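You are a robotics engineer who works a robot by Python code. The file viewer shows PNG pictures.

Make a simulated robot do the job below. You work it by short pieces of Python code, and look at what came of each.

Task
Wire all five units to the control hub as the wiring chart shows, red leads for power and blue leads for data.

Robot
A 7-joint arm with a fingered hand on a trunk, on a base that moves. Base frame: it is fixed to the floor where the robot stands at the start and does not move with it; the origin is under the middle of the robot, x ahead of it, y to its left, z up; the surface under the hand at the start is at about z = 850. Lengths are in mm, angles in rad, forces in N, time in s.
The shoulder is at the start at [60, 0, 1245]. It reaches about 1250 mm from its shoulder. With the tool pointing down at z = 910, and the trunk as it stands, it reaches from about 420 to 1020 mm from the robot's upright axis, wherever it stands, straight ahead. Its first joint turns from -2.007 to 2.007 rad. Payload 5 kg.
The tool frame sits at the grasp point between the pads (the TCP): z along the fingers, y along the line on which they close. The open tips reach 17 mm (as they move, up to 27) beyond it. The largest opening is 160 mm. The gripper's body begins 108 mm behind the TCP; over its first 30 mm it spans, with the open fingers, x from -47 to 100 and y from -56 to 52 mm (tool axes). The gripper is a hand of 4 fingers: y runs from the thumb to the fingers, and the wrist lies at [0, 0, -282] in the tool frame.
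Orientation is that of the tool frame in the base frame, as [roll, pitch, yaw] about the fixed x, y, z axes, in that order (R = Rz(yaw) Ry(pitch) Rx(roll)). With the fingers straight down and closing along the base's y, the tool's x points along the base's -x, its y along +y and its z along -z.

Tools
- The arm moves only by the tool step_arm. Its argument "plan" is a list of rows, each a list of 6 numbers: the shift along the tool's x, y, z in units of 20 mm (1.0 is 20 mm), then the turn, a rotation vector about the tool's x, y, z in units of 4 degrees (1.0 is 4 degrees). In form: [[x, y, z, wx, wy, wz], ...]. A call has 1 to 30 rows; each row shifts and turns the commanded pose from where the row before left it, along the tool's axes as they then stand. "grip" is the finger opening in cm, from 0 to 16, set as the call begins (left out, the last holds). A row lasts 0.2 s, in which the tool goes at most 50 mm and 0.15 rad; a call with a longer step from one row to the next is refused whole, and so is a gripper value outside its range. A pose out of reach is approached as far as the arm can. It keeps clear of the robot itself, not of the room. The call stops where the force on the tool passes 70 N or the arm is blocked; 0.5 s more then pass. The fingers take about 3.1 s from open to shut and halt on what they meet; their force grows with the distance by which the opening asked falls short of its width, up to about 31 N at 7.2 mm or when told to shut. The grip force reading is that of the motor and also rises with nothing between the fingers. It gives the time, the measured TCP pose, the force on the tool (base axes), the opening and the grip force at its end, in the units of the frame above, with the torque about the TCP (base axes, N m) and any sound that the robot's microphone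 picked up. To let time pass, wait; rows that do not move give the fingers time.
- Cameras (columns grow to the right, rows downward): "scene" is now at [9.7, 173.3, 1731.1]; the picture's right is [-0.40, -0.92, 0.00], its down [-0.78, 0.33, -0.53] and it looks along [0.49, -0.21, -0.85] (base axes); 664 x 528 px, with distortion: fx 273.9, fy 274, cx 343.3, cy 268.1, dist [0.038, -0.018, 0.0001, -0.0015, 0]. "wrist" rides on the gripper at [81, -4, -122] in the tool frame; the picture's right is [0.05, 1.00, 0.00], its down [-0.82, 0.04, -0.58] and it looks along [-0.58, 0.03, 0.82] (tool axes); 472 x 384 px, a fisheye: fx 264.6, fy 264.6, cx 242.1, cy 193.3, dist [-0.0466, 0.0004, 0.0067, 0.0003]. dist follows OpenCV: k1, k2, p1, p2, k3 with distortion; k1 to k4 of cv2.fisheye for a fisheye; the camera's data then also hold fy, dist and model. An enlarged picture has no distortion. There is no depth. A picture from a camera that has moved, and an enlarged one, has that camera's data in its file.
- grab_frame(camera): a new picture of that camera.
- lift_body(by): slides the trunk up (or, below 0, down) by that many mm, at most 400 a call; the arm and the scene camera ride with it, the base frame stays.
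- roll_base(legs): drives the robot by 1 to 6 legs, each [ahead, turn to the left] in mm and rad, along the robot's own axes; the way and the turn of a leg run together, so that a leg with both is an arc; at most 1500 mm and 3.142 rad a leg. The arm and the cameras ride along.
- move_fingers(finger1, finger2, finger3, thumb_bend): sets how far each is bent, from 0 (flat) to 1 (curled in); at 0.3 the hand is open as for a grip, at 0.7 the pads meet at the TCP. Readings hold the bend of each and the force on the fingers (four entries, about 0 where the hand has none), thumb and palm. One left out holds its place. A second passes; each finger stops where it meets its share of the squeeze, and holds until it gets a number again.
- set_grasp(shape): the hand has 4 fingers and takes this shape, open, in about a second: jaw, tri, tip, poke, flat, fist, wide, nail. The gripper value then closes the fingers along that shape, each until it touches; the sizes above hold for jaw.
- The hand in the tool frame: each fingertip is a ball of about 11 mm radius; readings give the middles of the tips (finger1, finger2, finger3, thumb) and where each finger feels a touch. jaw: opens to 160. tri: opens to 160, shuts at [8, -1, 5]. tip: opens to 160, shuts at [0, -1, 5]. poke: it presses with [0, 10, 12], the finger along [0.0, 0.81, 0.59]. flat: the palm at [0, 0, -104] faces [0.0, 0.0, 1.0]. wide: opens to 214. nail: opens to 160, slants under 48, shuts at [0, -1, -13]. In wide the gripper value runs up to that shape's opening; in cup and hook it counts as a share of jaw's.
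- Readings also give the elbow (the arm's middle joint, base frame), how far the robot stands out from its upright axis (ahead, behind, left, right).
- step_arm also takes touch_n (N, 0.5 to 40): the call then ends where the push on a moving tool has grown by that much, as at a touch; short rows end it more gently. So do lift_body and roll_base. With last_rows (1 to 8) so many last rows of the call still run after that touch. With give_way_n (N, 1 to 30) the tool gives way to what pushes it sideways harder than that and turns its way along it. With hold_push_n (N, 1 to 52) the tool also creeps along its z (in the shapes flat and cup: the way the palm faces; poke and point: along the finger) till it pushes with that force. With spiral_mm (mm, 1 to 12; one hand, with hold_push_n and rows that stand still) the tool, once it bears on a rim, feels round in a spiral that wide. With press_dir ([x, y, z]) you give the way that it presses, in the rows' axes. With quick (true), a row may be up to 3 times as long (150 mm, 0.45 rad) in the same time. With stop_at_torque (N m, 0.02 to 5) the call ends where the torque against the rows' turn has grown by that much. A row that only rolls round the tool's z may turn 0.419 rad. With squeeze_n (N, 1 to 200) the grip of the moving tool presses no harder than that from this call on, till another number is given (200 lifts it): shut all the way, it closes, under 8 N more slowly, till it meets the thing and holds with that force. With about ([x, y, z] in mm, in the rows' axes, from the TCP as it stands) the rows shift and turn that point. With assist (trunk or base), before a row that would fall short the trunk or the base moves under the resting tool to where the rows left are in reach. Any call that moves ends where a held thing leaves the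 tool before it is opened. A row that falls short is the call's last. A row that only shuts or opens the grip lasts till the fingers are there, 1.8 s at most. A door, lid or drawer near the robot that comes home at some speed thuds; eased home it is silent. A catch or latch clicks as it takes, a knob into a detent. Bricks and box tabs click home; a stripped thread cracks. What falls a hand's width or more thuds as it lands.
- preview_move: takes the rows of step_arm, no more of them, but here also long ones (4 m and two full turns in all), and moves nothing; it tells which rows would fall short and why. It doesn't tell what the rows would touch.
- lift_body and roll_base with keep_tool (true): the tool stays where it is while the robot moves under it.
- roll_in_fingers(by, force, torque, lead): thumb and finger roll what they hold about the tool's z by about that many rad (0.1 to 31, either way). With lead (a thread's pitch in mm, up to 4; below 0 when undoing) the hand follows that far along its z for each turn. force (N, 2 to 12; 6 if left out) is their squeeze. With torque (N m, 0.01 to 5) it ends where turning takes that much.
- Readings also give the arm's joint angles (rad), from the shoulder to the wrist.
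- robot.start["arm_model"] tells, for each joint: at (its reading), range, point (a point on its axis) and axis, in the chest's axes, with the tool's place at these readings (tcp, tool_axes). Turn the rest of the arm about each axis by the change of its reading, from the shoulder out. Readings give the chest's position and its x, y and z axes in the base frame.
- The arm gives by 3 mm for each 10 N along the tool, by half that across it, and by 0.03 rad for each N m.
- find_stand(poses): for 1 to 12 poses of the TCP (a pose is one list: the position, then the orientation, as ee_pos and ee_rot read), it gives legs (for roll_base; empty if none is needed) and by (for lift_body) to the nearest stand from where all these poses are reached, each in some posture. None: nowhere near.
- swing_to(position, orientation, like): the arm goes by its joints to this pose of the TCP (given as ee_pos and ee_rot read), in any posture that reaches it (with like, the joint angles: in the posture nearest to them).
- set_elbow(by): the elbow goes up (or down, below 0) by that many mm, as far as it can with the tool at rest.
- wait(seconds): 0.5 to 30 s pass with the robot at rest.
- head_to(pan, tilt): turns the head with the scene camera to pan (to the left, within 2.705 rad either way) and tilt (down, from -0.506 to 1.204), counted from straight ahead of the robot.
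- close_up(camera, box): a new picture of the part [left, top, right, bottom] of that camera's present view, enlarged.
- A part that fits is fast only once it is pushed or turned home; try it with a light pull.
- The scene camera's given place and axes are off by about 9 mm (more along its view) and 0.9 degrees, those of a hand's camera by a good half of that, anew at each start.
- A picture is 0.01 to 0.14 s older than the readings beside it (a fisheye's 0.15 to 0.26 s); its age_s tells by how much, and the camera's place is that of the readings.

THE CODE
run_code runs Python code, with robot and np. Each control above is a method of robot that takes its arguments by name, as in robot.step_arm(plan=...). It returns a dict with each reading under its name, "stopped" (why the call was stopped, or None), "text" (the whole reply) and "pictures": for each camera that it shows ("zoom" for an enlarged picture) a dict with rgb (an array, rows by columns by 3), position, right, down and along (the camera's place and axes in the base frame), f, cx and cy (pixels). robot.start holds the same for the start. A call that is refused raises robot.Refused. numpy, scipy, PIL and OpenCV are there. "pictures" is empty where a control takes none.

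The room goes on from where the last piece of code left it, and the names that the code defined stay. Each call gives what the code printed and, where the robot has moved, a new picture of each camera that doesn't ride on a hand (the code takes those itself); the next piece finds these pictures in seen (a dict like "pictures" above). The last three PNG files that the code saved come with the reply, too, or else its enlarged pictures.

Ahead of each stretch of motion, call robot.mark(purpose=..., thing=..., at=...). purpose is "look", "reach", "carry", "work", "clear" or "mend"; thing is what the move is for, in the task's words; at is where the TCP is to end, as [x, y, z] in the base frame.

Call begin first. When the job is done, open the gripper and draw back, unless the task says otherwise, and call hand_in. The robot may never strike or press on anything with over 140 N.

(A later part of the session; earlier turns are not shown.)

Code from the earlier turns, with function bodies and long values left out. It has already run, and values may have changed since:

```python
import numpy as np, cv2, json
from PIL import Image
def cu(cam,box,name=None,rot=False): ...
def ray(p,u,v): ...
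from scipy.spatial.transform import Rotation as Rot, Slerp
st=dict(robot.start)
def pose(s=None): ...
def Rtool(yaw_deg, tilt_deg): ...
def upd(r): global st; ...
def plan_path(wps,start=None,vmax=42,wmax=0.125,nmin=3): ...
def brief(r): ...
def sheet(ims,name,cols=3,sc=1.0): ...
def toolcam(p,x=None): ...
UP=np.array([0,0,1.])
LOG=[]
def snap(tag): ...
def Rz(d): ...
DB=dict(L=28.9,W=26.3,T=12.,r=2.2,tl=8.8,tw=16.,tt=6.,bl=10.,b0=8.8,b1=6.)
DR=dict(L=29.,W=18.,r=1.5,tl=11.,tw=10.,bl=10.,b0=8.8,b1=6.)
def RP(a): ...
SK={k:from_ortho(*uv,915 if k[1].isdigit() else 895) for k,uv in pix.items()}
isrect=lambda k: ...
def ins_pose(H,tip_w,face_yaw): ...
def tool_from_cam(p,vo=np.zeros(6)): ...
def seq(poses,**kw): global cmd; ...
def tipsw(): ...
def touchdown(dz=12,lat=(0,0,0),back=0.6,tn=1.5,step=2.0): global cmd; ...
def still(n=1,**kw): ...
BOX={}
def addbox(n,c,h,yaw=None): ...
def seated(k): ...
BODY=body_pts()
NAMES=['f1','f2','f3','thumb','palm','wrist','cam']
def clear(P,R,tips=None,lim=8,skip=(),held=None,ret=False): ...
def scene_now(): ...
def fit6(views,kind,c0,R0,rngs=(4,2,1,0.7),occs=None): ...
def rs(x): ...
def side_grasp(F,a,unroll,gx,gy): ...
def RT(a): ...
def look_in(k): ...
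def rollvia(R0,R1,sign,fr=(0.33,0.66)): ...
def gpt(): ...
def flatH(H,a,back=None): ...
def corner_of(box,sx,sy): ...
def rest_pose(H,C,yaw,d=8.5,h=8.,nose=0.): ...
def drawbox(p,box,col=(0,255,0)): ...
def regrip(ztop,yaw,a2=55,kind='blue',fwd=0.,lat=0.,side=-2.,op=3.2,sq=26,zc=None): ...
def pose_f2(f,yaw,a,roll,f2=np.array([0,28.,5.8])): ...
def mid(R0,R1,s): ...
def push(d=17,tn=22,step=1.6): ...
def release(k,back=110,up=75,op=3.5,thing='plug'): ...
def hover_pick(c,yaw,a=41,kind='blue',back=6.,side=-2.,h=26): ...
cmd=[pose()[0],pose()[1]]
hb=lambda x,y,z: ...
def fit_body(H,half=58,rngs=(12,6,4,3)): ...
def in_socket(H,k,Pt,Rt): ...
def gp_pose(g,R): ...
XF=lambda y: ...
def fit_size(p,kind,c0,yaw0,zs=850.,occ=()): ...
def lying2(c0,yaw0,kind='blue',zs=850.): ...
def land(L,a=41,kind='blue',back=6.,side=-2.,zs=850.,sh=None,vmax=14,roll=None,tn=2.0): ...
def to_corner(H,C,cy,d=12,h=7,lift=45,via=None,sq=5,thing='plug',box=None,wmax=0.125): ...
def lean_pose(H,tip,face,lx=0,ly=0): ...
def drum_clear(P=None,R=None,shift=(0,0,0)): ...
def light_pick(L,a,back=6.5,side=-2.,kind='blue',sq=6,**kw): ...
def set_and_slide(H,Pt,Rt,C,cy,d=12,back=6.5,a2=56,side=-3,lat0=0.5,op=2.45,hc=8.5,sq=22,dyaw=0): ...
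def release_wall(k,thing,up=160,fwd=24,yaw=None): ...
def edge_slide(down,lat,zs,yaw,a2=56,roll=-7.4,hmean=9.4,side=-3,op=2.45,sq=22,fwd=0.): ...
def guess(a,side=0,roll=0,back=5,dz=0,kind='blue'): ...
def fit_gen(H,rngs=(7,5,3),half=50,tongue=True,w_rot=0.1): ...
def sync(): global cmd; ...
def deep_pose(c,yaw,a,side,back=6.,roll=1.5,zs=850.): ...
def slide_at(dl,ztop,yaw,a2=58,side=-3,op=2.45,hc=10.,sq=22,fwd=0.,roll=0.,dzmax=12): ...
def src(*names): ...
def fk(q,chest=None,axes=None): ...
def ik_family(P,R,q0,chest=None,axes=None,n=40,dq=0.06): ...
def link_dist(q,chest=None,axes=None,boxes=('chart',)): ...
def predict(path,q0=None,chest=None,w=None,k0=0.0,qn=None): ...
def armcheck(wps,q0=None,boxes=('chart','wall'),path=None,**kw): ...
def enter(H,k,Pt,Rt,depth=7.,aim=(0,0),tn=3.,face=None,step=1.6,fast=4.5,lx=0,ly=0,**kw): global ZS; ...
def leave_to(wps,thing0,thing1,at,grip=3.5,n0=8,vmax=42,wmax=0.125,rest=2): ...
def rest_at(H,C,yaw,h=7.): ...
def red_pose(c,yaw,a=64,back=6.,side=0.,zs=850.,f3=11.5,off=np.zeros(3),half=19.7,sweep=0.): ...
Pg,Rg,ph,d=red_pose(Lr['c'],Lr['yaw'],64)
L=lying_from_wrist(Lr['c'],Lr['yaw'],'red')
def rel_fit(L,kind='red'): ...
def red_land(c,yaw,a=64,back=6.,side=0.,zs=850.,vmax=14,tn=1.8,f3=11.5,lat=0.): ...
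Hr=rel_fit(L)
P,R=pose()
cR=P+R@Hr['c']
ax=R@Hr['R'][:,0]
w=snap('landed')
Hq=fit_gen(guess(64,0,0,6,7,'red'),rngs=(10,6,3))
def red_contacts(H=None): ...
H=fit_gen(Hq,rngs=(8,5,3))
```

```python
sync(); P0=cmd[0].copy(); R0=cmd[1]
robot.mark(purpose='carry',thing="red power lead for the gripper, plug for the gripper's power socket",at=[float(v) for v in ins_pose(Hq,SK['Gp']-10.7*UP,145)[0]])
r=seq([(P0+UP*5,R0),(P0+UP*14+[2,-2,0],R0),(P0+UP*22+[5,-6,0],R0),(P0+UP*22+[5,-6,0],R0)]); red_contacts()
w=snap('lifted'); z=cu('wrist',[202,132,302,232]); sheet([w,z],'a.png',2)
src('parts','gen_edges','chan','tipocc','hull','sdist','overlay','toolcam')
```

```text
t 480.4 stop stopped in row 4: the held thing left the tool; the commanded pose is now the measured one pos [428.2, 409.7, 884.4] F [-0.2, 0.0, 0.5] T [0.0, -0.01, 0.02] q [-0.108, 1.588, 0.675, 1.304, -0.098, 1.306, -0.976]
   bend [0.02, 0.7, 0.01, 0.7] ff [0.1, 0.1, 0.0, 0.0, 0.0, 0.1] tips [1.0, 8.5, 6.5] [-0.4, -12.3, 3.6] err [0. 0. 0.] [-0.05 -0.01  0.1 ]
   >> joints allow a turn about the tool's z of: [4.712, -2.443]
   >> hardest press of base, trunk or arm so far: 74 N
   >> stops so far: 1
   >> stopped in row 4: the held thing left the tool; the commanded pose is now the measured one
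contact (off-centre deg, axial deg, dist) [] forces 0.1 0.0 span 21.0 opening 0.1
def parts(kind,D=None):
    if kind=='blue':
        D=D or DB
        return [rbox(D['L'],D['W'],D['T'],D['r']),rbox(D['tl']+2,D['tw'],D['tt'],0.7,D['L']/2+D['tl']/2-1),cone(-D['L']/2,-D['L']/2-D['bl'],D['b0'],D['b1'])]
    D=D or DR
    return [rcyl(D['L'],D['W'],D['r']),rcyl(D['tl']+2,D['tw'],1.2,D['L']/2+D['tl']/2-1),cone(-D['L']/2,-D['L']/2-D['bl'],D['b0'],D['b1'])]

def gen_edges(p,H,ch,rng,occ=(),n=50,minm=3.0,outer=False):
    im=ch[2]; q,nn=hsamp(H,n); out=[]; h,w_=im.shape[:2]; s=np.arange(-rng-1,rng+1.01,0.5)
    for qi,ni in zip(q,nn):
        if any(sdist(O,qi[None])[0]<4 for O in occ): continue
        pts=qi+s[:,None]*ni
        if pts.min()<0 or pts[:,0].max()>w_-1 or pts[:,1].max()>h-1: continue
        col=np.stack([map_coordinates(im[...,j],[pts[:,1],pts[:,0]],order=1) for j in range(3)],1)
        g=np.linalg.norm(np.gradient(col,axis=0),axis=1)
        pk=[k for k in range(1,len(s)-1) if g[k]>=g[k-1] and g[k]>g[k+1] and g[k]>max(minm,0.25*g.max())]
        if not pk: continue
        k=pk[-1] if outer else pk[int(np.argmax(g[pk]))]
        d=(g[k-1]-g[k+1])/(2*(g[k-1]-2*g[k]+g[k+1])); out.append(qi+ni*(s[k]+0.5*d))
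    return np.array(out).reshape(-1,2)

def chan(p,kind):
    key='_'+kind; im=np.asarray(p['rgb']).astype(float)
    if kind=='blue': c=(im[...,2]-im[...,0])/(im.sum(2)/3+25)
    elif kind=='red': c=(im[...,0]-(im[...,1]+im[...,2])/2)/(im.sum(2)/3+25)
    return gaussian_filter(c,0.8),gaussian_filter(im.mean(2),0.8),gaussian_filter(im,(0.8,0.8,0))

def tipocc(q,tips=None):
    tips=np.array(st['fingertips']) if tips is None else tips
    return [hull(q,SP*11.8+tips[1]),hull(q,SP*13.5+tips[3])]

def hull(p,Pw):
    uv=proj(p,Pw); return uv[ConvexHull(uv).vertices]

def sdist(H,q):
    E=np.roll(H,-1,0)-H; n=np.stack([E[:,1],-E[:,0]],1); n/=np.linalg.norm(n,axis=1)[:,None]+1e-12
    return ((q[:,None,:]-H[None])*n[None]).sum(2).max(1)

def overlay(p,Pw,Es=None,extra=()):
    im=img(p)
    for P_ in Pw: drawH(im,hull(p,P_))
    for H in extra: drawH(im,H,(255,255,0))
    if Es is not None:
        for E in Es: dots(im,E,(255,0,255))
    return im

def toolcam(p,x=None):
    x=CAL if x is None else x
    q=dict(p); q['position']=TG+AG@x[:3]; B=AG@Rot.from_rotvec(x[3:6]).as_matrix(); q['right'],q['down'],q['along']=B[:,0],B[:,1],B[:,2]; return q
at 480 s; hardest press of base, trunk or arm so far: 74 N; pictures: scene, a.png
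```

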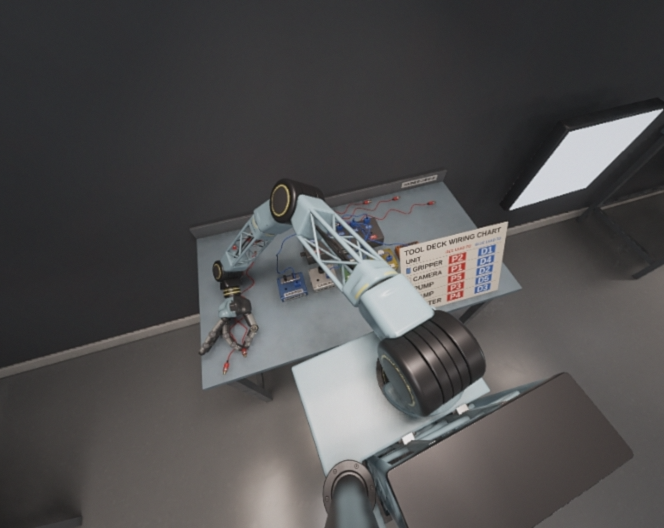

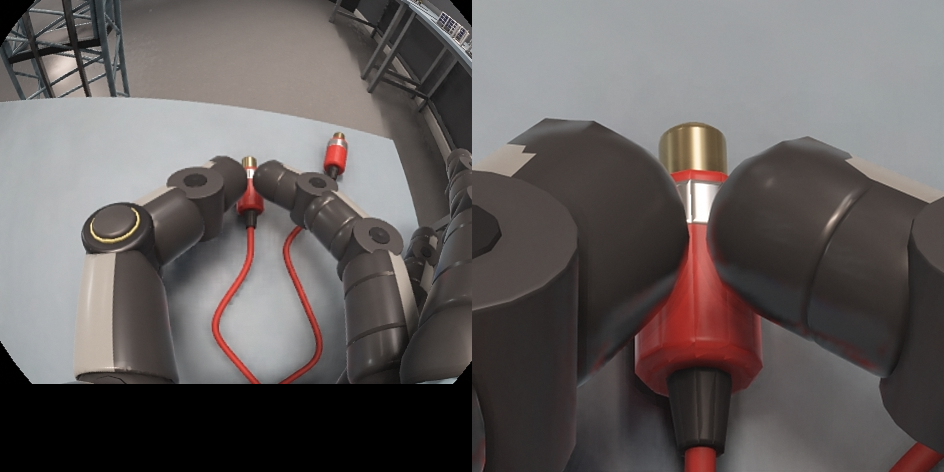

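```python
idx=[i for i,l in enumerate(LOG) if l['tips'][1][2]<0 or l['tips'][3][2]<0]
for i in idx: print(i,LOG[i]['tag'],LOG[i]['tips'].tolist())
if idx: sheet([LOG[i]['w'] for i in idx[:6]],'a.png',3)
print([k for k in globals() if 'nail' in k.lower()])
print(robot.start['text'][:1500])
```

```text
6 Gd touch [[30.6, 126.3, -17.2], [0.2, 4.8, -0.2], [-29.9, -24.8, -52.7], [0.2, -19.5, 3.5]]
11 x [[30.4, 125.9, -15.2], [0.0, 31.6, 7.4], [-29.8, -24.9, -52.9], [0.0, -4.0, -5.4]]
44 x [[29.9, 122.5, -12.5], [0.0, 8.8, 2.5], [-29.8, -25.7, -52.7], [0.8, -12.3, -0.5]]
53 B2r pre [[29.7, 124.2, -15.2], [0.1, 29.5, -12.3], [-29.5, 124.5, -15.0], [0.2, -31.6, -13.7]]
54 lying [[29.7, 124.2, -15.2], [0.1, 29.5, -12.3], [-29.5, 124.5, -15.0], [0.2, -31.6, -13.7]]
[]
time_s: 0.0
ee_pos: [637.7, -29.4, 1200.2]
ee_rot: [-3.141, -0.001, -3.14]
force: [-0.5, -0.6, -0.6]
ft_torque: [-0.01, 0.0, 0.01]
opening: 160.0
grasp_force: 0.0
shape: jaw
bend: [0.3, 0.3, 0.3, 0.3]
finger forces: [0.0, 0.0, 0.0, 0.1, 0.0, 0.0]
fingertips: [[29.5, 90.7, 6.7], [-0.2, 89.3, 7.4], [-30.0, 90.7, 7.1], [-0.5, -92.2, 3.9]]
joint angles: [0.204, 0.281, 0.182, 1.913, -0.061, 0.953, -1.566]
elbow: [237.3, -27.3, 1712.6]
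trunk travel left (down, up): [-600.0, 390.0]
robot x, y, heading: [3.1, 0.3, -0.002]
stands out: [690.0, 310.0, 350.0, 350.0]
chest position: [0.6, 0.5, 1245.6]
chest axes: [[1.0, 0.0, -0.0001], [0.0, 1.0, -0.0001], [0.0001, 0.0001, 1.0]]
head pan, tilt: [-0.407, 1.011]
at 480 s; hardest press of base, trunk or arm so far: 74 N; pictures: a.png
```

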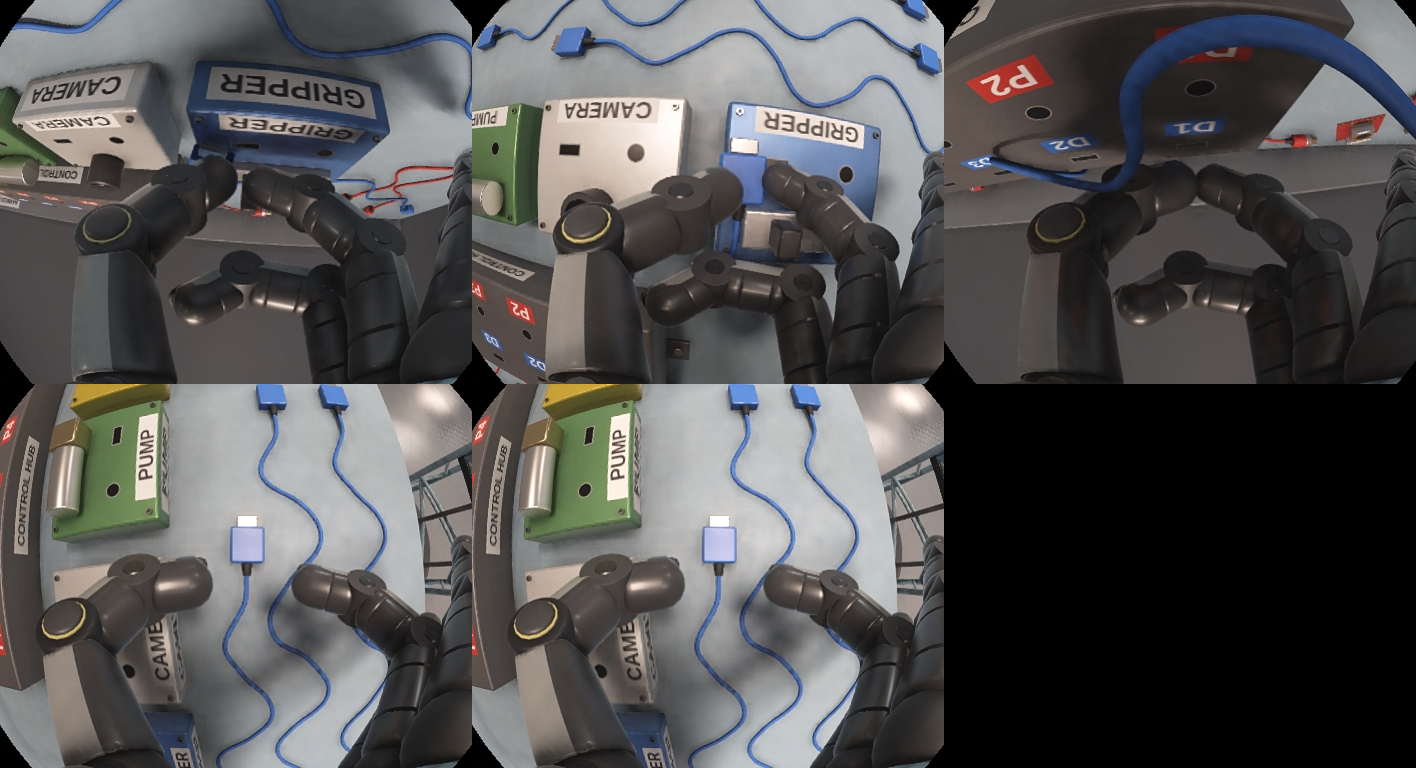

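```python
q=toolcam(LOG[53]['w'])
def atx(q,u,v,x):
    o,d=ray(q,u,v); return o+d*(x-o[0])/d[0]
for n,u,v,x in (('thumb DIP',135,188,13),('thumb PIP',66,232,16),('f2 DIP',363,194,11),('f2 PIP',425,247,12)): print(n,atx(q,u,v,x))
q2=toolcam(LOG[-3]['w']); print(LOG[-3]['tag'],LOG[-3]['tips'])
for n,u,v,x in (('thumb DIP',176,181,13),('thumb PIP',96,228,16),('f2 DIP',339,187,11),('f2 PIP',399,239,12)): print(n,atx(q2,u,v,x))
q3=toolcam(LOG[6]['w'])
for n,u,v,x in (('curled f3 DIP',238,265,-19),('PIP',322,275,-18)): print(n,atx(q3,u,v,x))
print(BODY,BOX['plate'])
im=np.asarray(LOG[53]['w']['rgb']).astype(np.uint8); Image.fromarray(np.clip(cv2.resize(im[140:290,20:460],None,fx=3.4,fy=3.4,interpolation=cv2.INTER_CUBIC)*1.5,0,255).astype(np.uint8)).save('a.png')
```

```text
thumb DIP [ 13.   -52.08 -23.98]
thumb PIP [ 16.   -69.17 -57.47]
f2 DIP [ 11.    51.71 -18.88]
f2 PIP [ 12.    67.84 -56.57]
landed [[ 30.5 125.5 -15.5]
 [  0.1  22.8   6.7]
 [-29.8 126.1 -15.3]
 [ -0.2 -25.8   3.6]]
thumb DIP [ 13.   -34.76 -17.45]
thumb PIP [ 16.   -57.18 -53.67]
f2 DIP [ 11.    40.36 -13.81]
f2 PIP [ 12.    55.99 -51.  ]
curled f3 DIP [-19.    -6.27 -35.98]
PIP [-18.    31.87 -43.  ]
[(4, 0, array([ -28,  -34, -125]), 21.0), (4, 0, array([ -28,    0, -125]), 21.0), (4, 0, array([ -28,   34, -125]), 21.0), (4, 0, array([   0,  -34, -125]), 21.0), (4, 0, array([   0,    0, -125]), 21.0), (4, 0, array([   0,   34, -125]), 21.0), (4, 0, array([  28,  -34, -125]), 21.0), (4, 0, array([  28,    0, -125]), 21.0), (4, 0, array([  28,   34, -125]), 21.0), (4, 0, array([ -28,  -34, -150]), 21.0), (4, 0, array([ -28,    0, -150]), 21.0), (4, 0, array([ -28,   34, -150]), 21.0), (4, 0, array([   0,  -34, -150]), 21.0), (4, 0, array([   0,    0, -150]), 21.0), (4, 0, array([   0,   34, -150]), 21.0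), (4, 0, array([  28,  -34, -150]), 21.0), (4, 0, array([  28,    0, -150]), 21.0), (4, 0, array([  28,   34, -150]), 21.0), (5, 0, array([   0,    0, -185]), 36), (5, 0, array([   0,    0, -215]), 42), (5, 0, array([   0,    0, -250]), 50), (5, 0, array([   0,    0, -282]), 55), (6, 0, array([  88.,   -5., -131.]), 17.0), (6, 0, array([  60.,   -5., -140.]), 9.0)] (array([619.85, 167.18, 891.63]), array([11.5, 39. ,  4.5]), array([[ 0.99,  0.11,  0.  ],
       [-0.11,  0.99, -0.  ],
       [-0.  ,  0.  ,  1.  ]]))
at 480 s; hardest press of base, trunk or arm so far: 74 N; pictures: a.png
```

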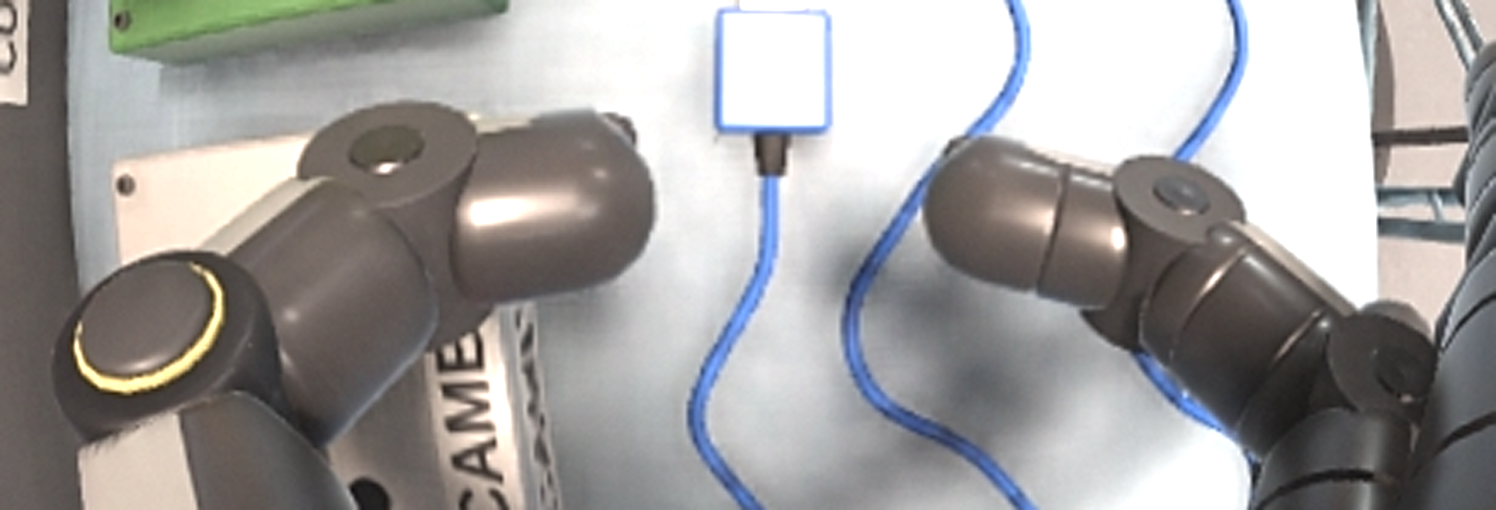

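```python
def chain_pts(J,rad,k):
    return [(k,J[j]*(1-s)+J[j+1]*s,rad[j]*(1-s)+rad[j+1]*s) for j in range(3) for s in np.linspace(0,1,6)]
def hand_model(shape='tip',idle='park',op=0.):
    A=lambda *p:[np.array(x,float) for x in p]; fr=[12.5,12,11,10.5]; tr=[15,15,13.5,12.3]; C=[]
    if shape=='tip':
        C+=chain_pts(A((0,37,-109),(0,53+op*.6,-50),(0,36+op,-13),(0,18+op,5.5)),fr,1)+chain_pts(A((0,-40,-103),(0,-54-op*.6,-53),(0,-31-op,-17),(0,-20.5-op,4)),tr,3); G=np.array([0,-1,4.7])
        C+=[(3,np.array([x,-21-op,18.]),2.) for x in (-6,6)]+[(1,np.array([x,15+op,17.]),2.) for x in (-4,4)]
    else:
        C+=chain_pts(A((0,37,-109),(0,62+op*.6,-54),(0,41+op,-18),(0,18+op,-12.5)),fr,1)+chain_pts(A((0,-40,-103),(0,-62-op*.6,-56),(0,-42-op,-22),(0,-20.5-op,-13)),tr,3); G=np.array([0,-1,-12.8])
    for k,x in ((0,30),(2,-30)):
        C+=chain_pts(A((x,37,-109),(x,76,-62),(x,106,-32),(x,124,-14.5)) if idle=='park' else A((x,37,-109),(x,76,-62),(x,93,-21),(x,95,4)),fr,k)
    C+=[(k,np.array(p,float),r_) for k,j,p,r_ in BODY]
    return np.array([c[0] for c in C]),np.array([c[1] for c in C]),np.array([c[2] for c in C],float),G
def mclear(M,P,R,lim=8,skip=()):
    ks,pt,rad,G=M; pts=pt@R.T+P; out={}
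    for n,(c,h,Rb) in BOX.items():
        if n in skip or n.startswith('loose'): continue
        q=np.abs((pts-c)@Rb)-h; d=np.linalg.norm(np.maximum(q,0),axis=1)+np.minimum(q.max(1),0)-rad
        if d.min()<lim:
            for k in np.unique(ks[d<lim]): out[NAMES[k]+'/'+n]=round(float(d[ks==k].min()),1)
    return out
def seat_pose(M,k,psi,a,back=6.,h=0.):
    R=Rtool(psi,a-90); g=SK[k]+UP*(14+back+h); return g-R@M[3],R
own={'G':'unitG','C':'unitC','U':'unitU','L':'unitL','H':'unitH','P':'hub'}
def survey(shape,a,idle='park',keys=('Gp','Cp','Up','Lp','Hp','P1','P2','P3','P4','P5'),need=3.,allred=True):
    M=hand_model(shape,idle); B0=dict(BOX)
    for k in keys:
        if allred:
            for j in ('Gp','Cp','Up','Lp','Hp','P1','P2','P3','P4','P5'):
                if j!=k: seated(j)
        ok=[]
        for psi in range(-125,235,5):
            o=mclear(M,*seat_pose(M,k,psi,a),lim=need)
            o={n:v for n,v in o.items() if not (n.split('/')[0] in ('f2','thumb') and n.split('/')[1]==own[k[0]])}
            if not o: ok.append(psi)
        BOX.clear(); BOX.update(B0)
        runs=[]; 
        for p in ok:
            if runs and p-runs[-1][1]==5: runs[-1][1]=p
            else: runs.append([p,p])
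        print('  ',k,runs)
for shape,a in (('tip',55),('tip',64),('nail',55),('nail',65),('nail',75)):
    print(shape,a); survey(shape,a)
```

```text
tip 55
   Gp [[110, 155]]
   Cp [[-80, -60], [85, 110]]
   Up []
   Lp []
   Hp [[15, 15]]
   P1 [[-125, -90], [-50, -45], [-10, -10], [20, 35], [85, 230]]
   P2 [[-125, -90], [-50, -45], [-10, -10], [20, 35], [85, 90], [115, 135], [170, 230]]
   P3 [[-125, -90], [-50, -45], [-10, -10], [20, 35], [85, 90], [115, 120], [170, 230]]
   P4 [[-125, -90], [-50, -45], [-10, -10], [20, 35], [85, 90], [115, 120], [170, 230]]
   P5 [[-125, -90], [-50, 35], [85, 90], [115, 120], [170, 230]]
tip 64
   Gp [[110, 150]]
   Cp [[-85, -55], [85, 115]]
   Up []
   Lp [[-80, -75], [115, 120]]
   Hp [[20, 20]]
   P1 [[-125, -40], [-10, -5], [20, 60], [80, 230]]
   P2 [[-125, -40], [-10, -5], [20, 60], [80, 100], [120, 230]]
   P3 [[-125, -40], [-10, -5], [20, 60], [80, 100], [120, 120], [140, 140], [170, 175], [190, 230]]
   P4 [[-125, 0], [20, 60], [80, 100], [120, 120], [140, 140], [170, 175], [190, 230]]
   P5 [[-125, 60], [80, 100], [120, 120], [140, 140], [170, 175], [190, 230]]
nail 55
   Gp [[-50, -45], [125, 140]]
   Cp [[-85, -45], [90, 100]]
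   Up []
   Lp [[-80, -70]]
   Hp []
   P1 [[-125, -120], [40, 40], [100, 160], [220, 230]]
   P2 [[-125, -115], [40, 40]]
   P3 [[40, 40], [220, 220]]
   P4 [[40, 40]]
   P5 [[-125, -120], [-45, -20], [40, 40], [195, 200], [215, 230]]
nail 65
   Gp [[-50, -45], [120, 140]]
   Cp [[-85, -45], [110, 110]]
   Up []
   Lp [[-80, -70], [-45, -45]]
   Hp []
   P1 [[-125, -120], [-50, -45], [40, 40], [105, 155], [215, 230]]
   P2 [[-125, -120], [-50, -45], [40, 40], [230, 230]]
   P3 [[-50, -45], [40, 40], [215, 225]]
   P4 [[-50, -45], [35, 40]]
   P5 [[-125, -120], [-50, -25], [35, 45], [200, 200], [215, 230]]
nail 75
   Gp [[-50, -40], [125, 140]]
   Cp [[-85, -40], [115, 115]]
   Up []
   Lp [[-80, -70], [-45, -45]]
   Hp []
   P1 [[-125, -120], [-55, -35], [110, 155], [210, 230]]
   P2 [[-125, -120], [-55, -35], [125, 135], [210, 230]]
   P3 [[-55, -35], [125, 125], [210, 225]]
   P4 [[-55, -35], [30, 40], [125, 125]]
   P5 [[-125, -120], [-55, -25], [30, 50], [125, 125], [200, 200], [210, 230]]
at 480 s; hardest press of base, trunk or arm so far: 74 N; pictures: none, as the robot has not moved
```

```python
def seated(k):
    addbox('plug'+k,SK[k]+[0,0,14],[6.6,13,14] if isrect(k) else [7.6,7.6,14]); addbox('boot'+k,SK[k]+[0,0,34],[3.7,3.7,6])
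for k in ('Gd','Cd','Ud','Ld','Hd','D1','D2','D3','D4','D5'): seated(k)
def best(k,shape,a,idle='park',top=6,back=6.,others=()):
    M=hand_model(shape,idle); B0=dict(BOX); res=[]
    for j in others: seated(j)
    for psi in range(-125,235,5):
        o=mclear(M,*seat_pose(M,k,psi,a,back),lim=14)
        o={n:v for n,v in o.items() if not (n.split('/')[0] in ('f2','thumb') and n.split('/')[1]==own[k[0]])}
        res.append((min(list(o.values())+[14]),psi,dict(sorted(o.items(),key=lambda x:x[1])[:3])))
    BOX.clear(); BOX.update(B0)
    m=[r[0] for r in res]; pk=[r for i,r in enumerate(res) if r[0]>=m[i-1] and r[0]>m[(i+1)%len(m)]]
    for r in sorted(pk,key=lambda r:-r[0])[:top]: print('  ',k,shape,a,r)
for k in ('Up','Lp','Hp','Cp'):
    for a in (55,64,70): best(k,'tip',a,top=3)
    best(k,'nail',55,top=2); best(k,'nail',70,top=2)
```

```text
Up tip 55 (4.6, 155, {'thumb/plugUd': 4.6, 'f1/plugCd': 7.0, 'f2/motor': 7.1})
   Up tip 55 (-1.6, 5, {'f2/motor': -1.6, 'f2/plugUd': -0.6, 'f2/bootUd': 7.1})
   Up tip 55 (-2.4, 125, {'f2/motor': -2.4, 'f1/lens': -0.1, 'f1/unitC': 10.7})
   Up tip 64 (3.7, 155, {'thumb/plugUd': 3.7, 'f2/motor': 7.3, 'f1/plugCd': 9.9})
   Up tip 64 (-0.1, 210, {'thumb/plugUd': -0.1, 'thumb/bootUd': 0.3, 'thumb/motor': 0.5})
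   Up tip 64 (-1.0, 10, {'f2/motor': -1.0, 'f2/plugUd': 0.7, 'f2/bootUd': 8.2})
   Up tip 70 (3.0, 155, {'thumb/plugUd': 3.0, 'f2/motor': 7.4, 'thumb/bootUd': 10.6})
   Up tip 70 (0.2, 205, {'thumb/plugUd': 0.2, 'thumb/bootUd': 1.1, 'thumb/motor': 1.7})
   Up tip 70 (0.1, 10, {'f2/plugUd': 0.1, 'f2/motor': 0.4, 'f2/bootUd': 6.7})
   Up nail 55 (-3.1, -40, {'thumb/motor': -3.1, 'f1/unitL': 0.3, 'f2/plugUd': 2.1})
   Up nail 55 (-6.1, 205, {'thumb/motor': -6.1, 'thumb/bootUd': -4.2, 'thumb/plugUd': -3.8})
   Up nail 70 (-0.1, -35, {'f2/plugUd': -0.1, 'thumb/motor': 0.2, 'f1/unitL': 0.7})
   Up nail 70 (-5.0, 155, {'thumb/plugUd': -5.0, 'f1/plugCd': -0.3, 'f1/bootCd': 0.2})
   Lp tip 55 (4.6, 155, {'thumb/plugLd': 4.6, 'f1/motor': 7.0, 'f1/plugUd': 7.0})
   Lp tip 55 (2.3, -80, {'thumb/bulb': 2.3, 'f1/gussetL': 4.4})
   Lp tip 55 (1.9, 115, {'f1/motor': 1.9, 'f1/hub': 9.5, 'f2/bulb': 9.6})
   Lp tip 64 (8.9, 115, {'f1/motor': 8.9, 'f1/hub': 9.4, 'f2/bulb': 10.9})
   Lp tip 64 (4.7, -75, {'f1/gussetL': 4.7, 'thumb/bulb': 5.3})
   Lp tip 64 (3.5, 155, {'wrist/chart': 3.5, 'thumb/plugLd': 3.7, 'f1/motor': 6.8})
   Lp tip 70 (9.3, 115, {'f1/hub': 9.3, 'f2/bulb': 11.4, 'f3/hub': 13.3})
   Lp tip 70 (5.8, -75, {'thumb/bulb': 5.8, 'f1/gussetL': 7.4})
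   Lp tip 70 (3.0, 155, {'thumb/plugLd': 3.0, 'wrist/chart': 4.3, 'f1/motor': 6.2})
   Lp nail 55 (6.2, -75, {'thumb/bulb': 6.2, 'f1/gussetL': 9.0})
   Lp nail 55 (2.2, -45, {'f1/gussetL': 2.2, 'f3/gussetL': 2.4, 'f2/plugLd': 5.4})
   Lp nail 70 (6.6, -75, {'thumb/bulb': 6.6, 'f1/gussetL': 13.0})
   Lp nail 70 (4.9, -45, {'f3/gussetL': 4.9, 'f1/gussetL': 5.4, 'f2/plugLd': 6.2})
   Hp tip 55 (3.1, 15, {'f2/fins': 3.1, 'f2/plugHd': 4.2, 'f2/bootHd': 13.2})
   Hp tip 55 (-0.4, -45, {'thumb/fins': -0.4, 'f2/plugHd': -0.3, 'f2/bootHd': -0.1})
   Hp tip 55 (-5.2, 90, {'f2/fins': -5.2, 'thumb/gussetL': -2.8, 'f1/hub': 1.3})
   Hp tip 64 (3.2, 20, {'f2/fins': 3.2, 'f2/plugHd': 5.5})
   Hp tip 64 (0.5, -45, {'thumb/fins': 0.5, 'f2/plugHd': 1.9, 'f2/bootHd': 4.3})
   Hp tip 64 (-3.2, 110, {'f2/fins': -3.2, 'thumb/gussetL': -1.8, 'palm/gussetL': -1.8})
   Hp tip 70 (3.8, 20, {'f2/fins': 3.8, 'f2/plugHd': 4.7, 'f2/bootHd': 13.0})
   Hp tip 70 (1.0, -45, {'thumb/fins': 1.0, 'f2/plugHd': 3.4, 'f2/bootHd': 6.8})
   Hp tip 70 (-4.7, 95, {'f2/fins': -4.7, 'f1/hub': -2.5, 'thumb/gussetL': 5.6})
   Hp nail 55 (2.0, -40, {'thumb/fins': 2.0, 'f2/plugHd': 2.1, 'f2/bootHd': 2.4})
   Hp nail 55 (-1.3, 15, {'f2/plugHd': -1.3, 'f2/fins': -1.2, 'f2/bootHd': 5.9})
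   Hp nail 70 (2.5, -40, {'thumb/fins': 2.5, 'f2/plugHd': 3.1, 'f2/bootHd': 7.4})
   Hp nail 70 (-2.2, 15, {'f2/plugHd': -2.2, 'f2/fins': 0.1, 'f2/bootHd': 4.6})
   Cp tip 55 (9.5, -65, {'thumb/lens': 9.5, 'f2/plugCd': 11.3})
   Cp tip 55 (9.1, 105, {'f1/post1': 9.1, 'f2/lens': 9.8})
   Cp tip 55 (4.6, 155, {'thumb/plugCd': 4.6, 'f1/plugGd': 7.0, 'f1/unitG': 7.9})
   Cp tip 64 (12.3, 110, {'f2/lens': 12.3, 'f1/post1': 13.0})
   Cp tip 64 (10.8, -65, {'thumb/lens': 10.8, 'f2/plugCd': 13.3})
   Cp tip 64 (3.7, 155, {'thumb/plugCd': 3.7, 'f1/plugGd': 9.9, 'f1/bootGd': 11.6})
   Cp tip 70 (12.9, 115, {'f1/post1': 12.9})
   Cp tip 70 (11.8, -60, {'f2/plugCd': 11.8, 'thumb/lens': 13.4})
   Cp tip 70 (3.0, 155, {'thumb/plugCd': 3.0, 'thumb/bootCd': 10.6, 'f1/plugGd': 12.1})
   Cp nail 55 (14, -60, {})
   Cp nail 55 (3.6, 100, {'f3/hub': 3.6, 'f1/post1': 8.5, 'f2/lens': 9.2})
   Cp nail 70 (14, -60, {})
   Cp nail 70 (4.3, 110, {'f3/hub': 4.3, 'f1/post1': 10.1, 'f2/lens': 12.6})
at 480 s; hardest press of base, trunk or arm so far: 74 N; pictures: none, as the robot has not moved
```

```python
q=toolcam(LOG[11]['w'])
for n,u,v,x in (('thumb DIP',209,192,13),('thumb PIP',117,224,16),('f2 DIP',352,186,11),('f2 PIP',409,240,12)): print(n,atx(q,u,v,x))
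robot.mark(purpose='mend',thing="red power lead for the gripper, near plug",at=[float(v) for v in Pg])
r=upd(robot.move_fingers(finger1=0.0,finger2=0.545,finger3=0.0,thumb_bend=0.76)); brief(r); print(r['fingertips'],r['shape'],r['opening'])
w=snap('skew'); sheet([w],'a.png',1,2.5)
```

```text
thumb DIP [ 13.   -19.43 -24.9 ]
thumb PIP [ 16.   -49.62 -50.65]
f2 DIP [ 11.    48.09 -12.3 ]
f2 PIP [ 12.    61.07 -51.91]
t 481.7 stop None pos [428.2, 409.4, 884.4] F [0.16, -0.14, 0.09] T [-0.01, 0.0, 0.02] q [-0.108, 1.588, 0.675, 1.306, -0.098, 1.306, -0.976]
   bend [0.01, 0.65, 0.01, 0.75] ff [0.0, 0.1, 0.0, 0.0, 0.0, 0.1] tips [-0.6, 19.8, 8.2] [0.1, -2.4, -1.0] err [ 0.  -0.3  0. ] [-0.05 -0.01  0.1 ]
   >> hardest press of base, trunk or arm so far: 74 N
   >> stops so far: 1
[[29.5, 124.6, -14.6], [-0.6, 19.8, 8.2], [-30.5, 124.5, -14.3], [0.1, -2.4, -1.0]] fingers 116.4
at 482 s; hardest press of base, trunk or arm so far: 74 N; pictures: scene, a.png
```

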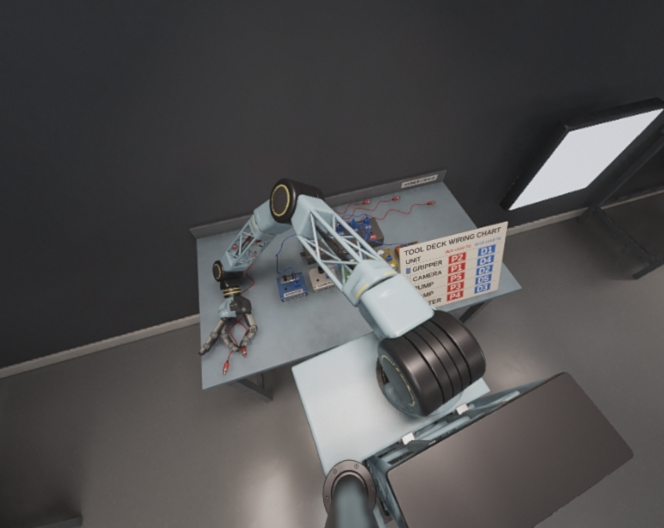

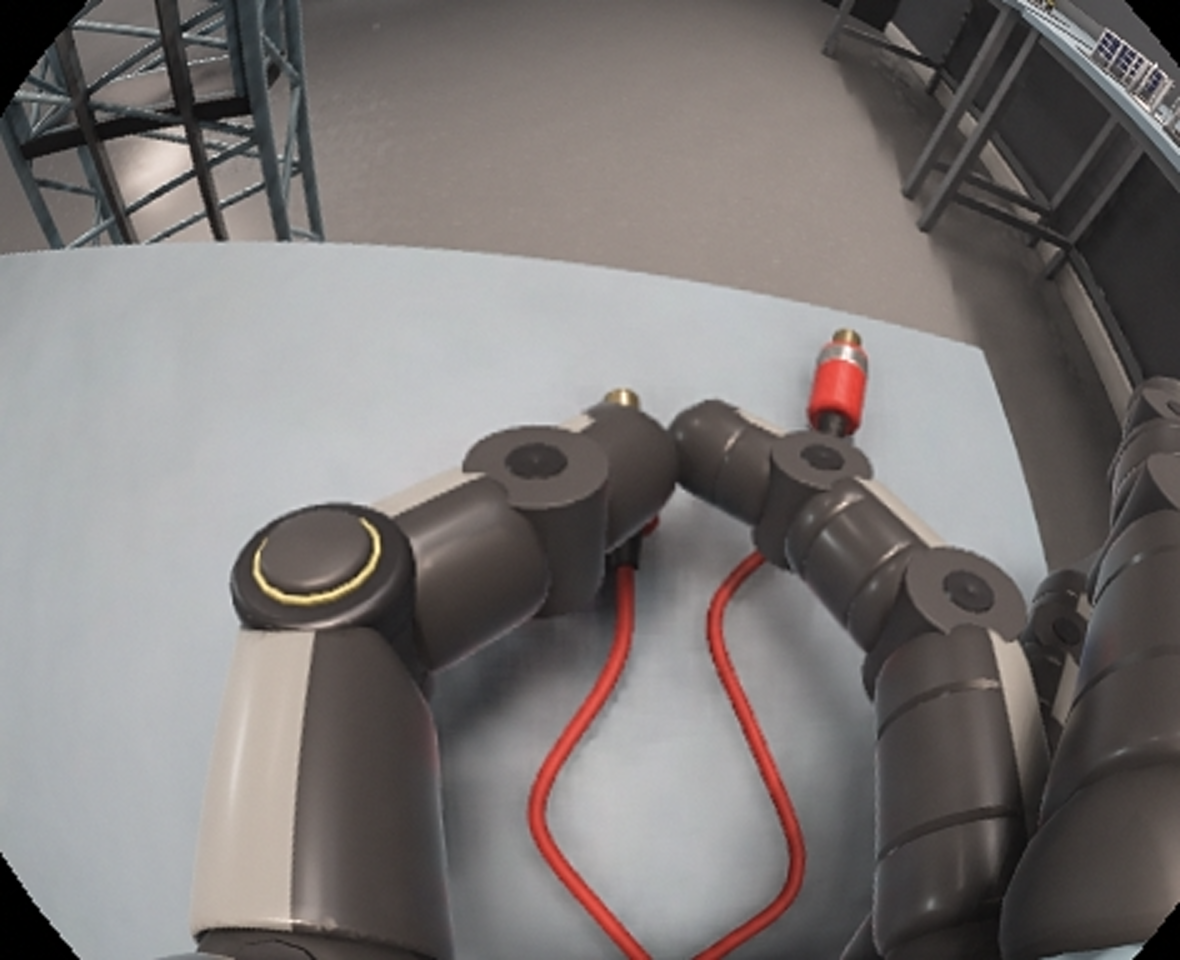

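```python
g=robot.grab_frame(camera='wrist'); print([k for k in g.keys()]); print(g['text'][:800])
sheet([g['pictures']['wrist']],'a.png',1,2.5)
```

```text
['stopped', 'text', 'taken', 'pictures']
taken
at 482 s; hardest press of base, trunk or arm so far: 74 N; pictures: a.png
```

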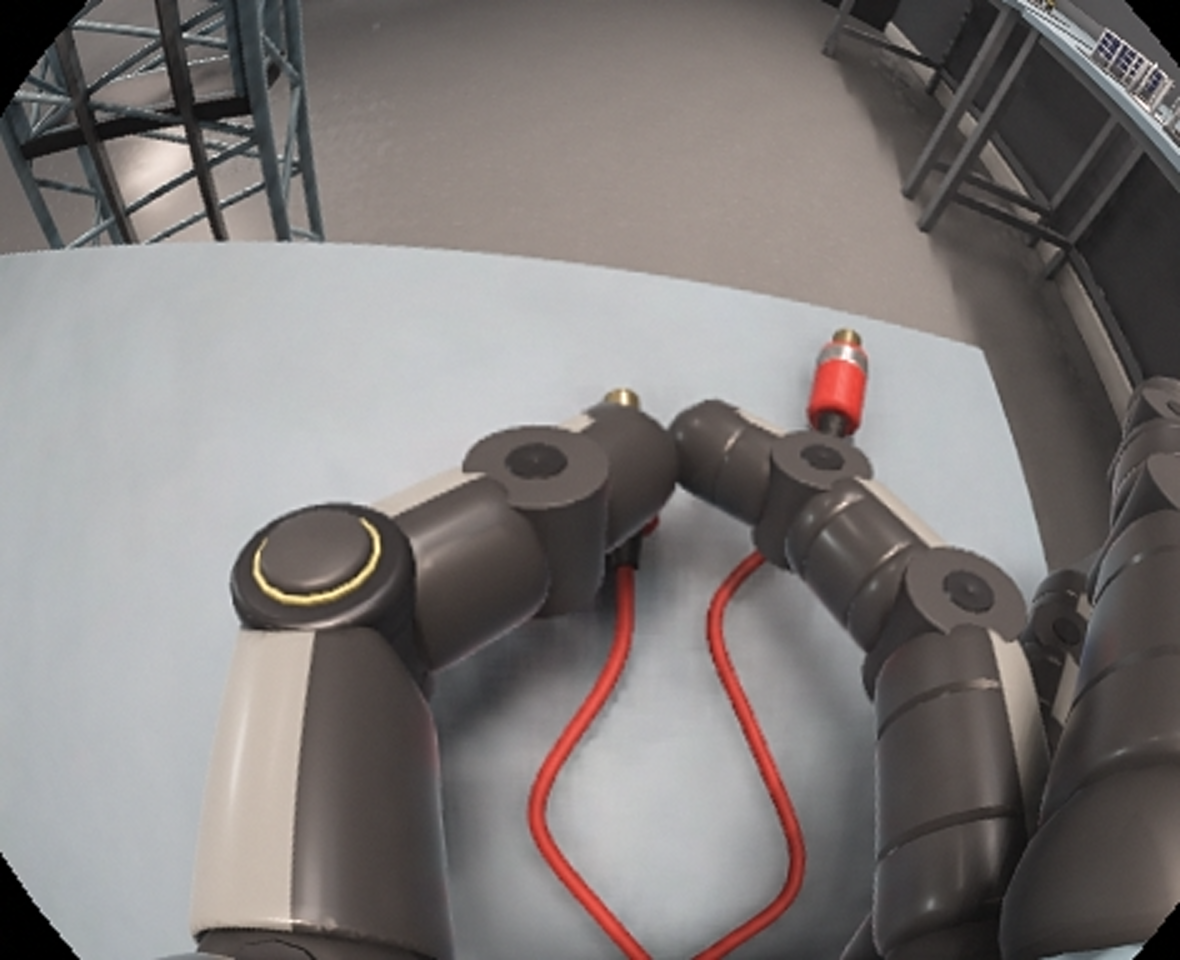

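```python
r=upd(robot.move_fingers(finger2=0.52)); brief(r); print(r['fingertips'])
w=snap('skew'); sheet([w],'a.png',1,2.5)
```

```text
t 483.0 stop None pos [428.2, 409.4, 884.4] F [-0.14, 0.0, -0.07] T [0.02, -0.04, -0.05] q [-0.108, 1.588, 0.675, 1.306, -0.098, 1.306, -0.976]
   bend [0.0, 0.62, 0.01, 0.75] ff [0.0, 0.0, 0.0, 0.1, 0.0, 0.0] tips [0.0, 24.8, 7.9] [-0.1, -2.0, -1.8] err [ 0.  -0.3  0. ] [-0.05 -0.01  0.1 ]
   >> hardest press of base, trunk or arm so far: 74 N
   >> stops so far: 1
[[30.1, 125.9, -15.9], [0.0, 24.8, 7.9], [-30.5, 124.5, -14.3], [-0.1, -2.0, -1.8]]
at 483 s; hardest press of base, trunk or arm so far: 74 N; pictures: scene, a.png
```

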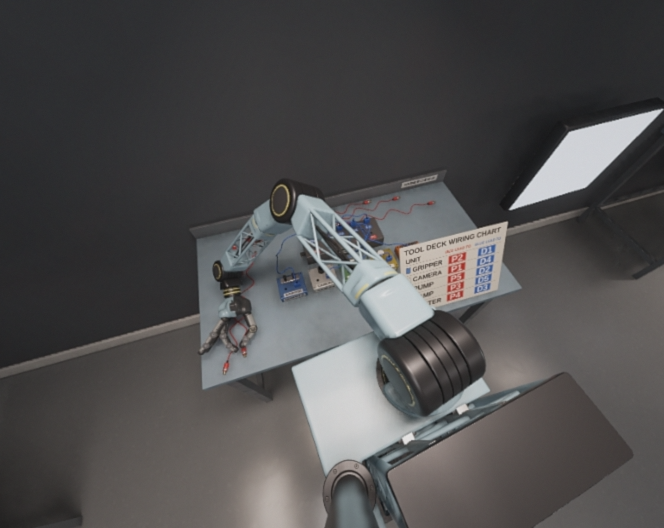

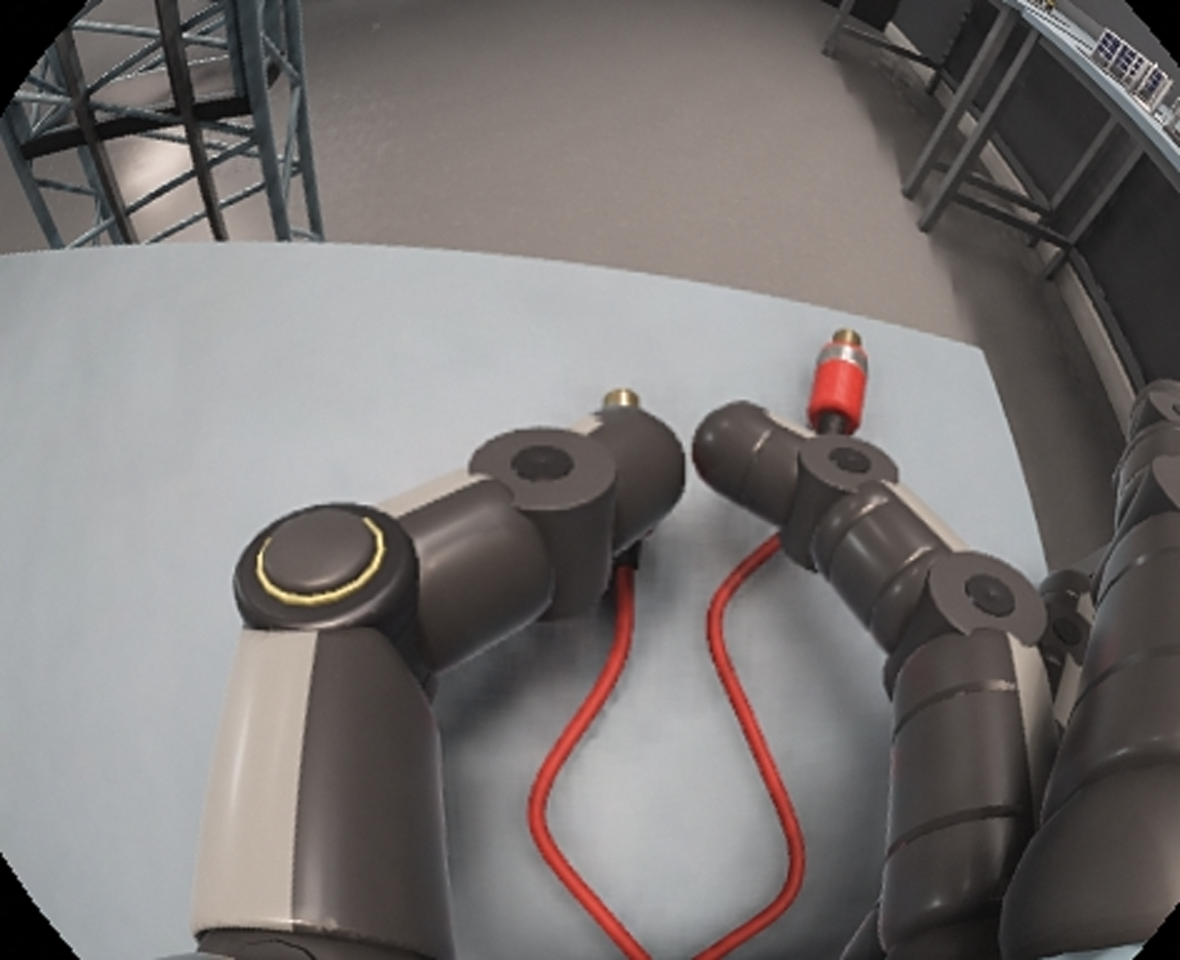

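```python
q=toolcam(w)
for n,u,v,x in (('thumb DIP',541/2.5,463/2.5,13),('thumb PIP',320/2.5,549/2.5,16),('f2 DIP',849/2.5,460/2.5,11),('f2 PIP',990/2.5,595/2.5,12)): print(n,atx(q,u,v,x))
def two_link(base,dip,L1,L2,sgn):
    v=dip-base; d=np.linalg.norm(v); a=(L1**2-L2**2+d*d)/(2*d); h=np.sqrt(max(L1**2-a*a,0)); e=v/d; return base+a*e+h*np.array([0,e[2],-e[1]])*sgn
def skew_model(tt=(3.5,-6.5),ts=45.,gap=38.5,ft=None):
    T=np.array([0,*tt],float); es=lambda s,sg:np.array([0,sg*np.sin(np.radians(s)),np.cos(np.radians(s))])
    if ft is None: F=np.array([0,T[1]+np.sqrt(gap**2-(8.5-T[2])**2),8.5])
    else: F=np.array([0,*ft],float)
    fs=np.interp(F[1],[15,25,37,50,90],[43,37,31,24,0]); Dt=T-23.5*es(ts,1); Df=F-25*es(fs,-1)
    A=lambda *p:[np.array(x,float) for x in p]; fr=[12.5,12,11,10.3]; tr=[15,15,13,12.2]; bt=np.array([0,-40,-103.]); bf=np.array([0,37,-109.])
    C=chain_pts([bf,two_link(bf,Df,61,41,1),Df,F],fr,1)+chain_pts([bt,two_link(bt,Dt,52,40,-1),Dt,T],tr,3)
    C+=[(3,T+13.4*es(ts,1)+8.5*es(ts-90,1)+[x,0,0],0.) for x in (-7.7,7.7)]+[(1,F+12*es(fs,-1)+7.3*es(fs-90,-1)+[x,0,0],0.) for x in (-5.7,5.7)]
    for k,x in ((0,30),(2,-30)): C+=chain_pts(A((x,37,-109),(x,76,-62),(x,106,-32),(x,124.5,-14.5)),fr,k)
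    C+=[(k,np.array(p,float),r_) for k,j,p,r_ in BODY]
    ks=np.array([c[0] for c in C]); pt=np.array([c[1] for c in C]); rad=np.array([c[2] for c in C],float)
    e=(F-T)/np.linalg.norm(F-T); Q=np.stack([[1,0,0],e,np.cross([1,0,0],e)],1); G=(T+12.2*e+F-10.3*e)/2
    return dict(ks=ks,pt=pt,rad=rad,Q=Q,G=G,T=T,F=F,beta=np.degrees(np.arctan2(e[2],e[1])))
def prim(M): return M['ks'],(M['pt']-M['G'])@M['Q'],M['rad'],np.zeros(3)
def table_fit(M,a,zs=0.):
    """roll about the plug's axis and height that bring the pinch line lowest"""
    ks,pt,rad,_=prim(M); best_=None
    for ro in np.arange(-6,10,0.25):
        R=Rot.from_rotvec([-np.radians(ro),0,0]).as_matrix()@Rtool(0,a); z=pt@R[2]-rad-np.where((ks==2),0.6,0)-np.where(ks>3,4,0); h=-z.min()
        if best_ is None or h<best_[0]: best_=(h,ro,{NAMES[k]:round(float(z[ks==k].min()+h),1) for k in (1,2,3,4,5)})
    return best_
for tt,ts in (((-0.5,-2.7),38),((3.5,-6.5),45),((7,-11),52)):
    M=skew_model(tt,ts); print('beta %.1f'%M['beta'],M['F'])
    for a in (45,50,55,60,64):
        h,ro,o=table_fit(M,a); print('    a',a,'h %.1f'%h,'angle %.1f'%np.degrees(np.arcsin((h-8.4)/19.3)),'roll',ro,o)
```

```text
thumb DIP [ 13.   -16.79 -19.67]
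thumb PIP [ 16.   -46.19 -47.93]
f2 DIP [ 11.    41.6  -11.08]
f2 PIP [ 12.    54.71 -50.35]
beta 16.9 [ 0.   36.33  8.5 ]
    a 45 h 14.9 angle 19.7 roll -3.5 {'f2': 0.0, 'f3': 10.6, 'thumb': 0.0, 'palm': 51.2, 'wrist': 102.6}
    a 50 h 14.4 angle 18.2 roll -3.5 {'f2': 0.1, 'f3': 5.3, 'thumb': 0.0, 'palm': 42.2, 'wrist': 90.9}
    a 55 h 13.9 angle 16.5 roll -3.25 {'f2': 0.3, 'f3': 0.3, 'thumb': 0.0, 'palm': 32.4, 'wrist': 78.0}
    a 60 h 13.9 angle 16.5 roll -0.5 {'f2': 2.0, 'f3': 0.0, 'thumb': 0.0, 'palm': 19.0, 'wrist': 61.8}
    a 64 h 13.8 angle 16.3 roll 2.0 {'f2': 3.6, 'f3': 0.2, 'thumb': 0.0, 'palm': 7.6, 'wrist': 47.8}
beta 22.9 [ 0.   38.96  8.5 ]
    a 45 h 14.1 angle 17.2 roll -2.5 {'f2': 0.0, 'f3': 16.7, 'thumb': 0.0, 'palm': 40.5, 'wrist': 93.3}
    a 50 h 13.7 angle 16.0 roll -2.5 {'f2': 0.1, 'f3': 11.0, 'thumb': 0.0, 'palm': 32.4, 'wrist': 82.5}
    a 55 h 13.2 angle 14.3 roll -2.75 {'f2': 0.0, 'f3': 4.7, 'thumb': 0.0, 'palm': 24.3, 'wrist': 71.0}
    a 60 h 12.7 angle 13.0 roll -2.0 {'f2': 0.6, 'f3': 0.0, 'thumb': 0.0, 'palm': 14.3, 'wrist': 57.4}
    a 64 h 12.8 angle 13.1 roll 1.0 {'f2': 2.5, 'f3': 0.3, 'thumb': 0.0, 'palm': 2.3, 'wrist': 42.6}
beta 30.4 [ 0.  40.2  8.5]
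    a 45 h 12.6 angle 12.6 roll -0.25 {'f2': 0.1, 'f3': 24.4, 'thumb': 0.0, 'palm': 23.1, 'wrist': 76.7}
    a 50 h 12.3 angle 11.8 roll -0.75 {'f2': 0.0, 'f3': 17.6, 'thumb': 0.0, 'palm': 17.2, 'wrist': 68.0}
    a 55 h 12.0 angle 10.8 roll -1.0 {'f2': 0.1, 'f3': 11.0, 'thumb': 0.0, 'palm': 10.5, 'wrist': 58.0}
    a 60 h 11.6 angle 9.7 roll -1.75 {'f2': 0.0, 'f3': 3.6, 'thumb': 0.1, 'palm': 4.6, 'wrist': 48.3}
    a 64 h 12.9 angle 13.4 roll -1.75 {'f2': 1.8, 'f3': 0.0, 'thumb': 1.3, 'palm': 0.2, 'wrist': 40.6}
at 483 s; hardest press of base, trunk or arm so far: 74 N; pictures: none, as the robot has not moved
```

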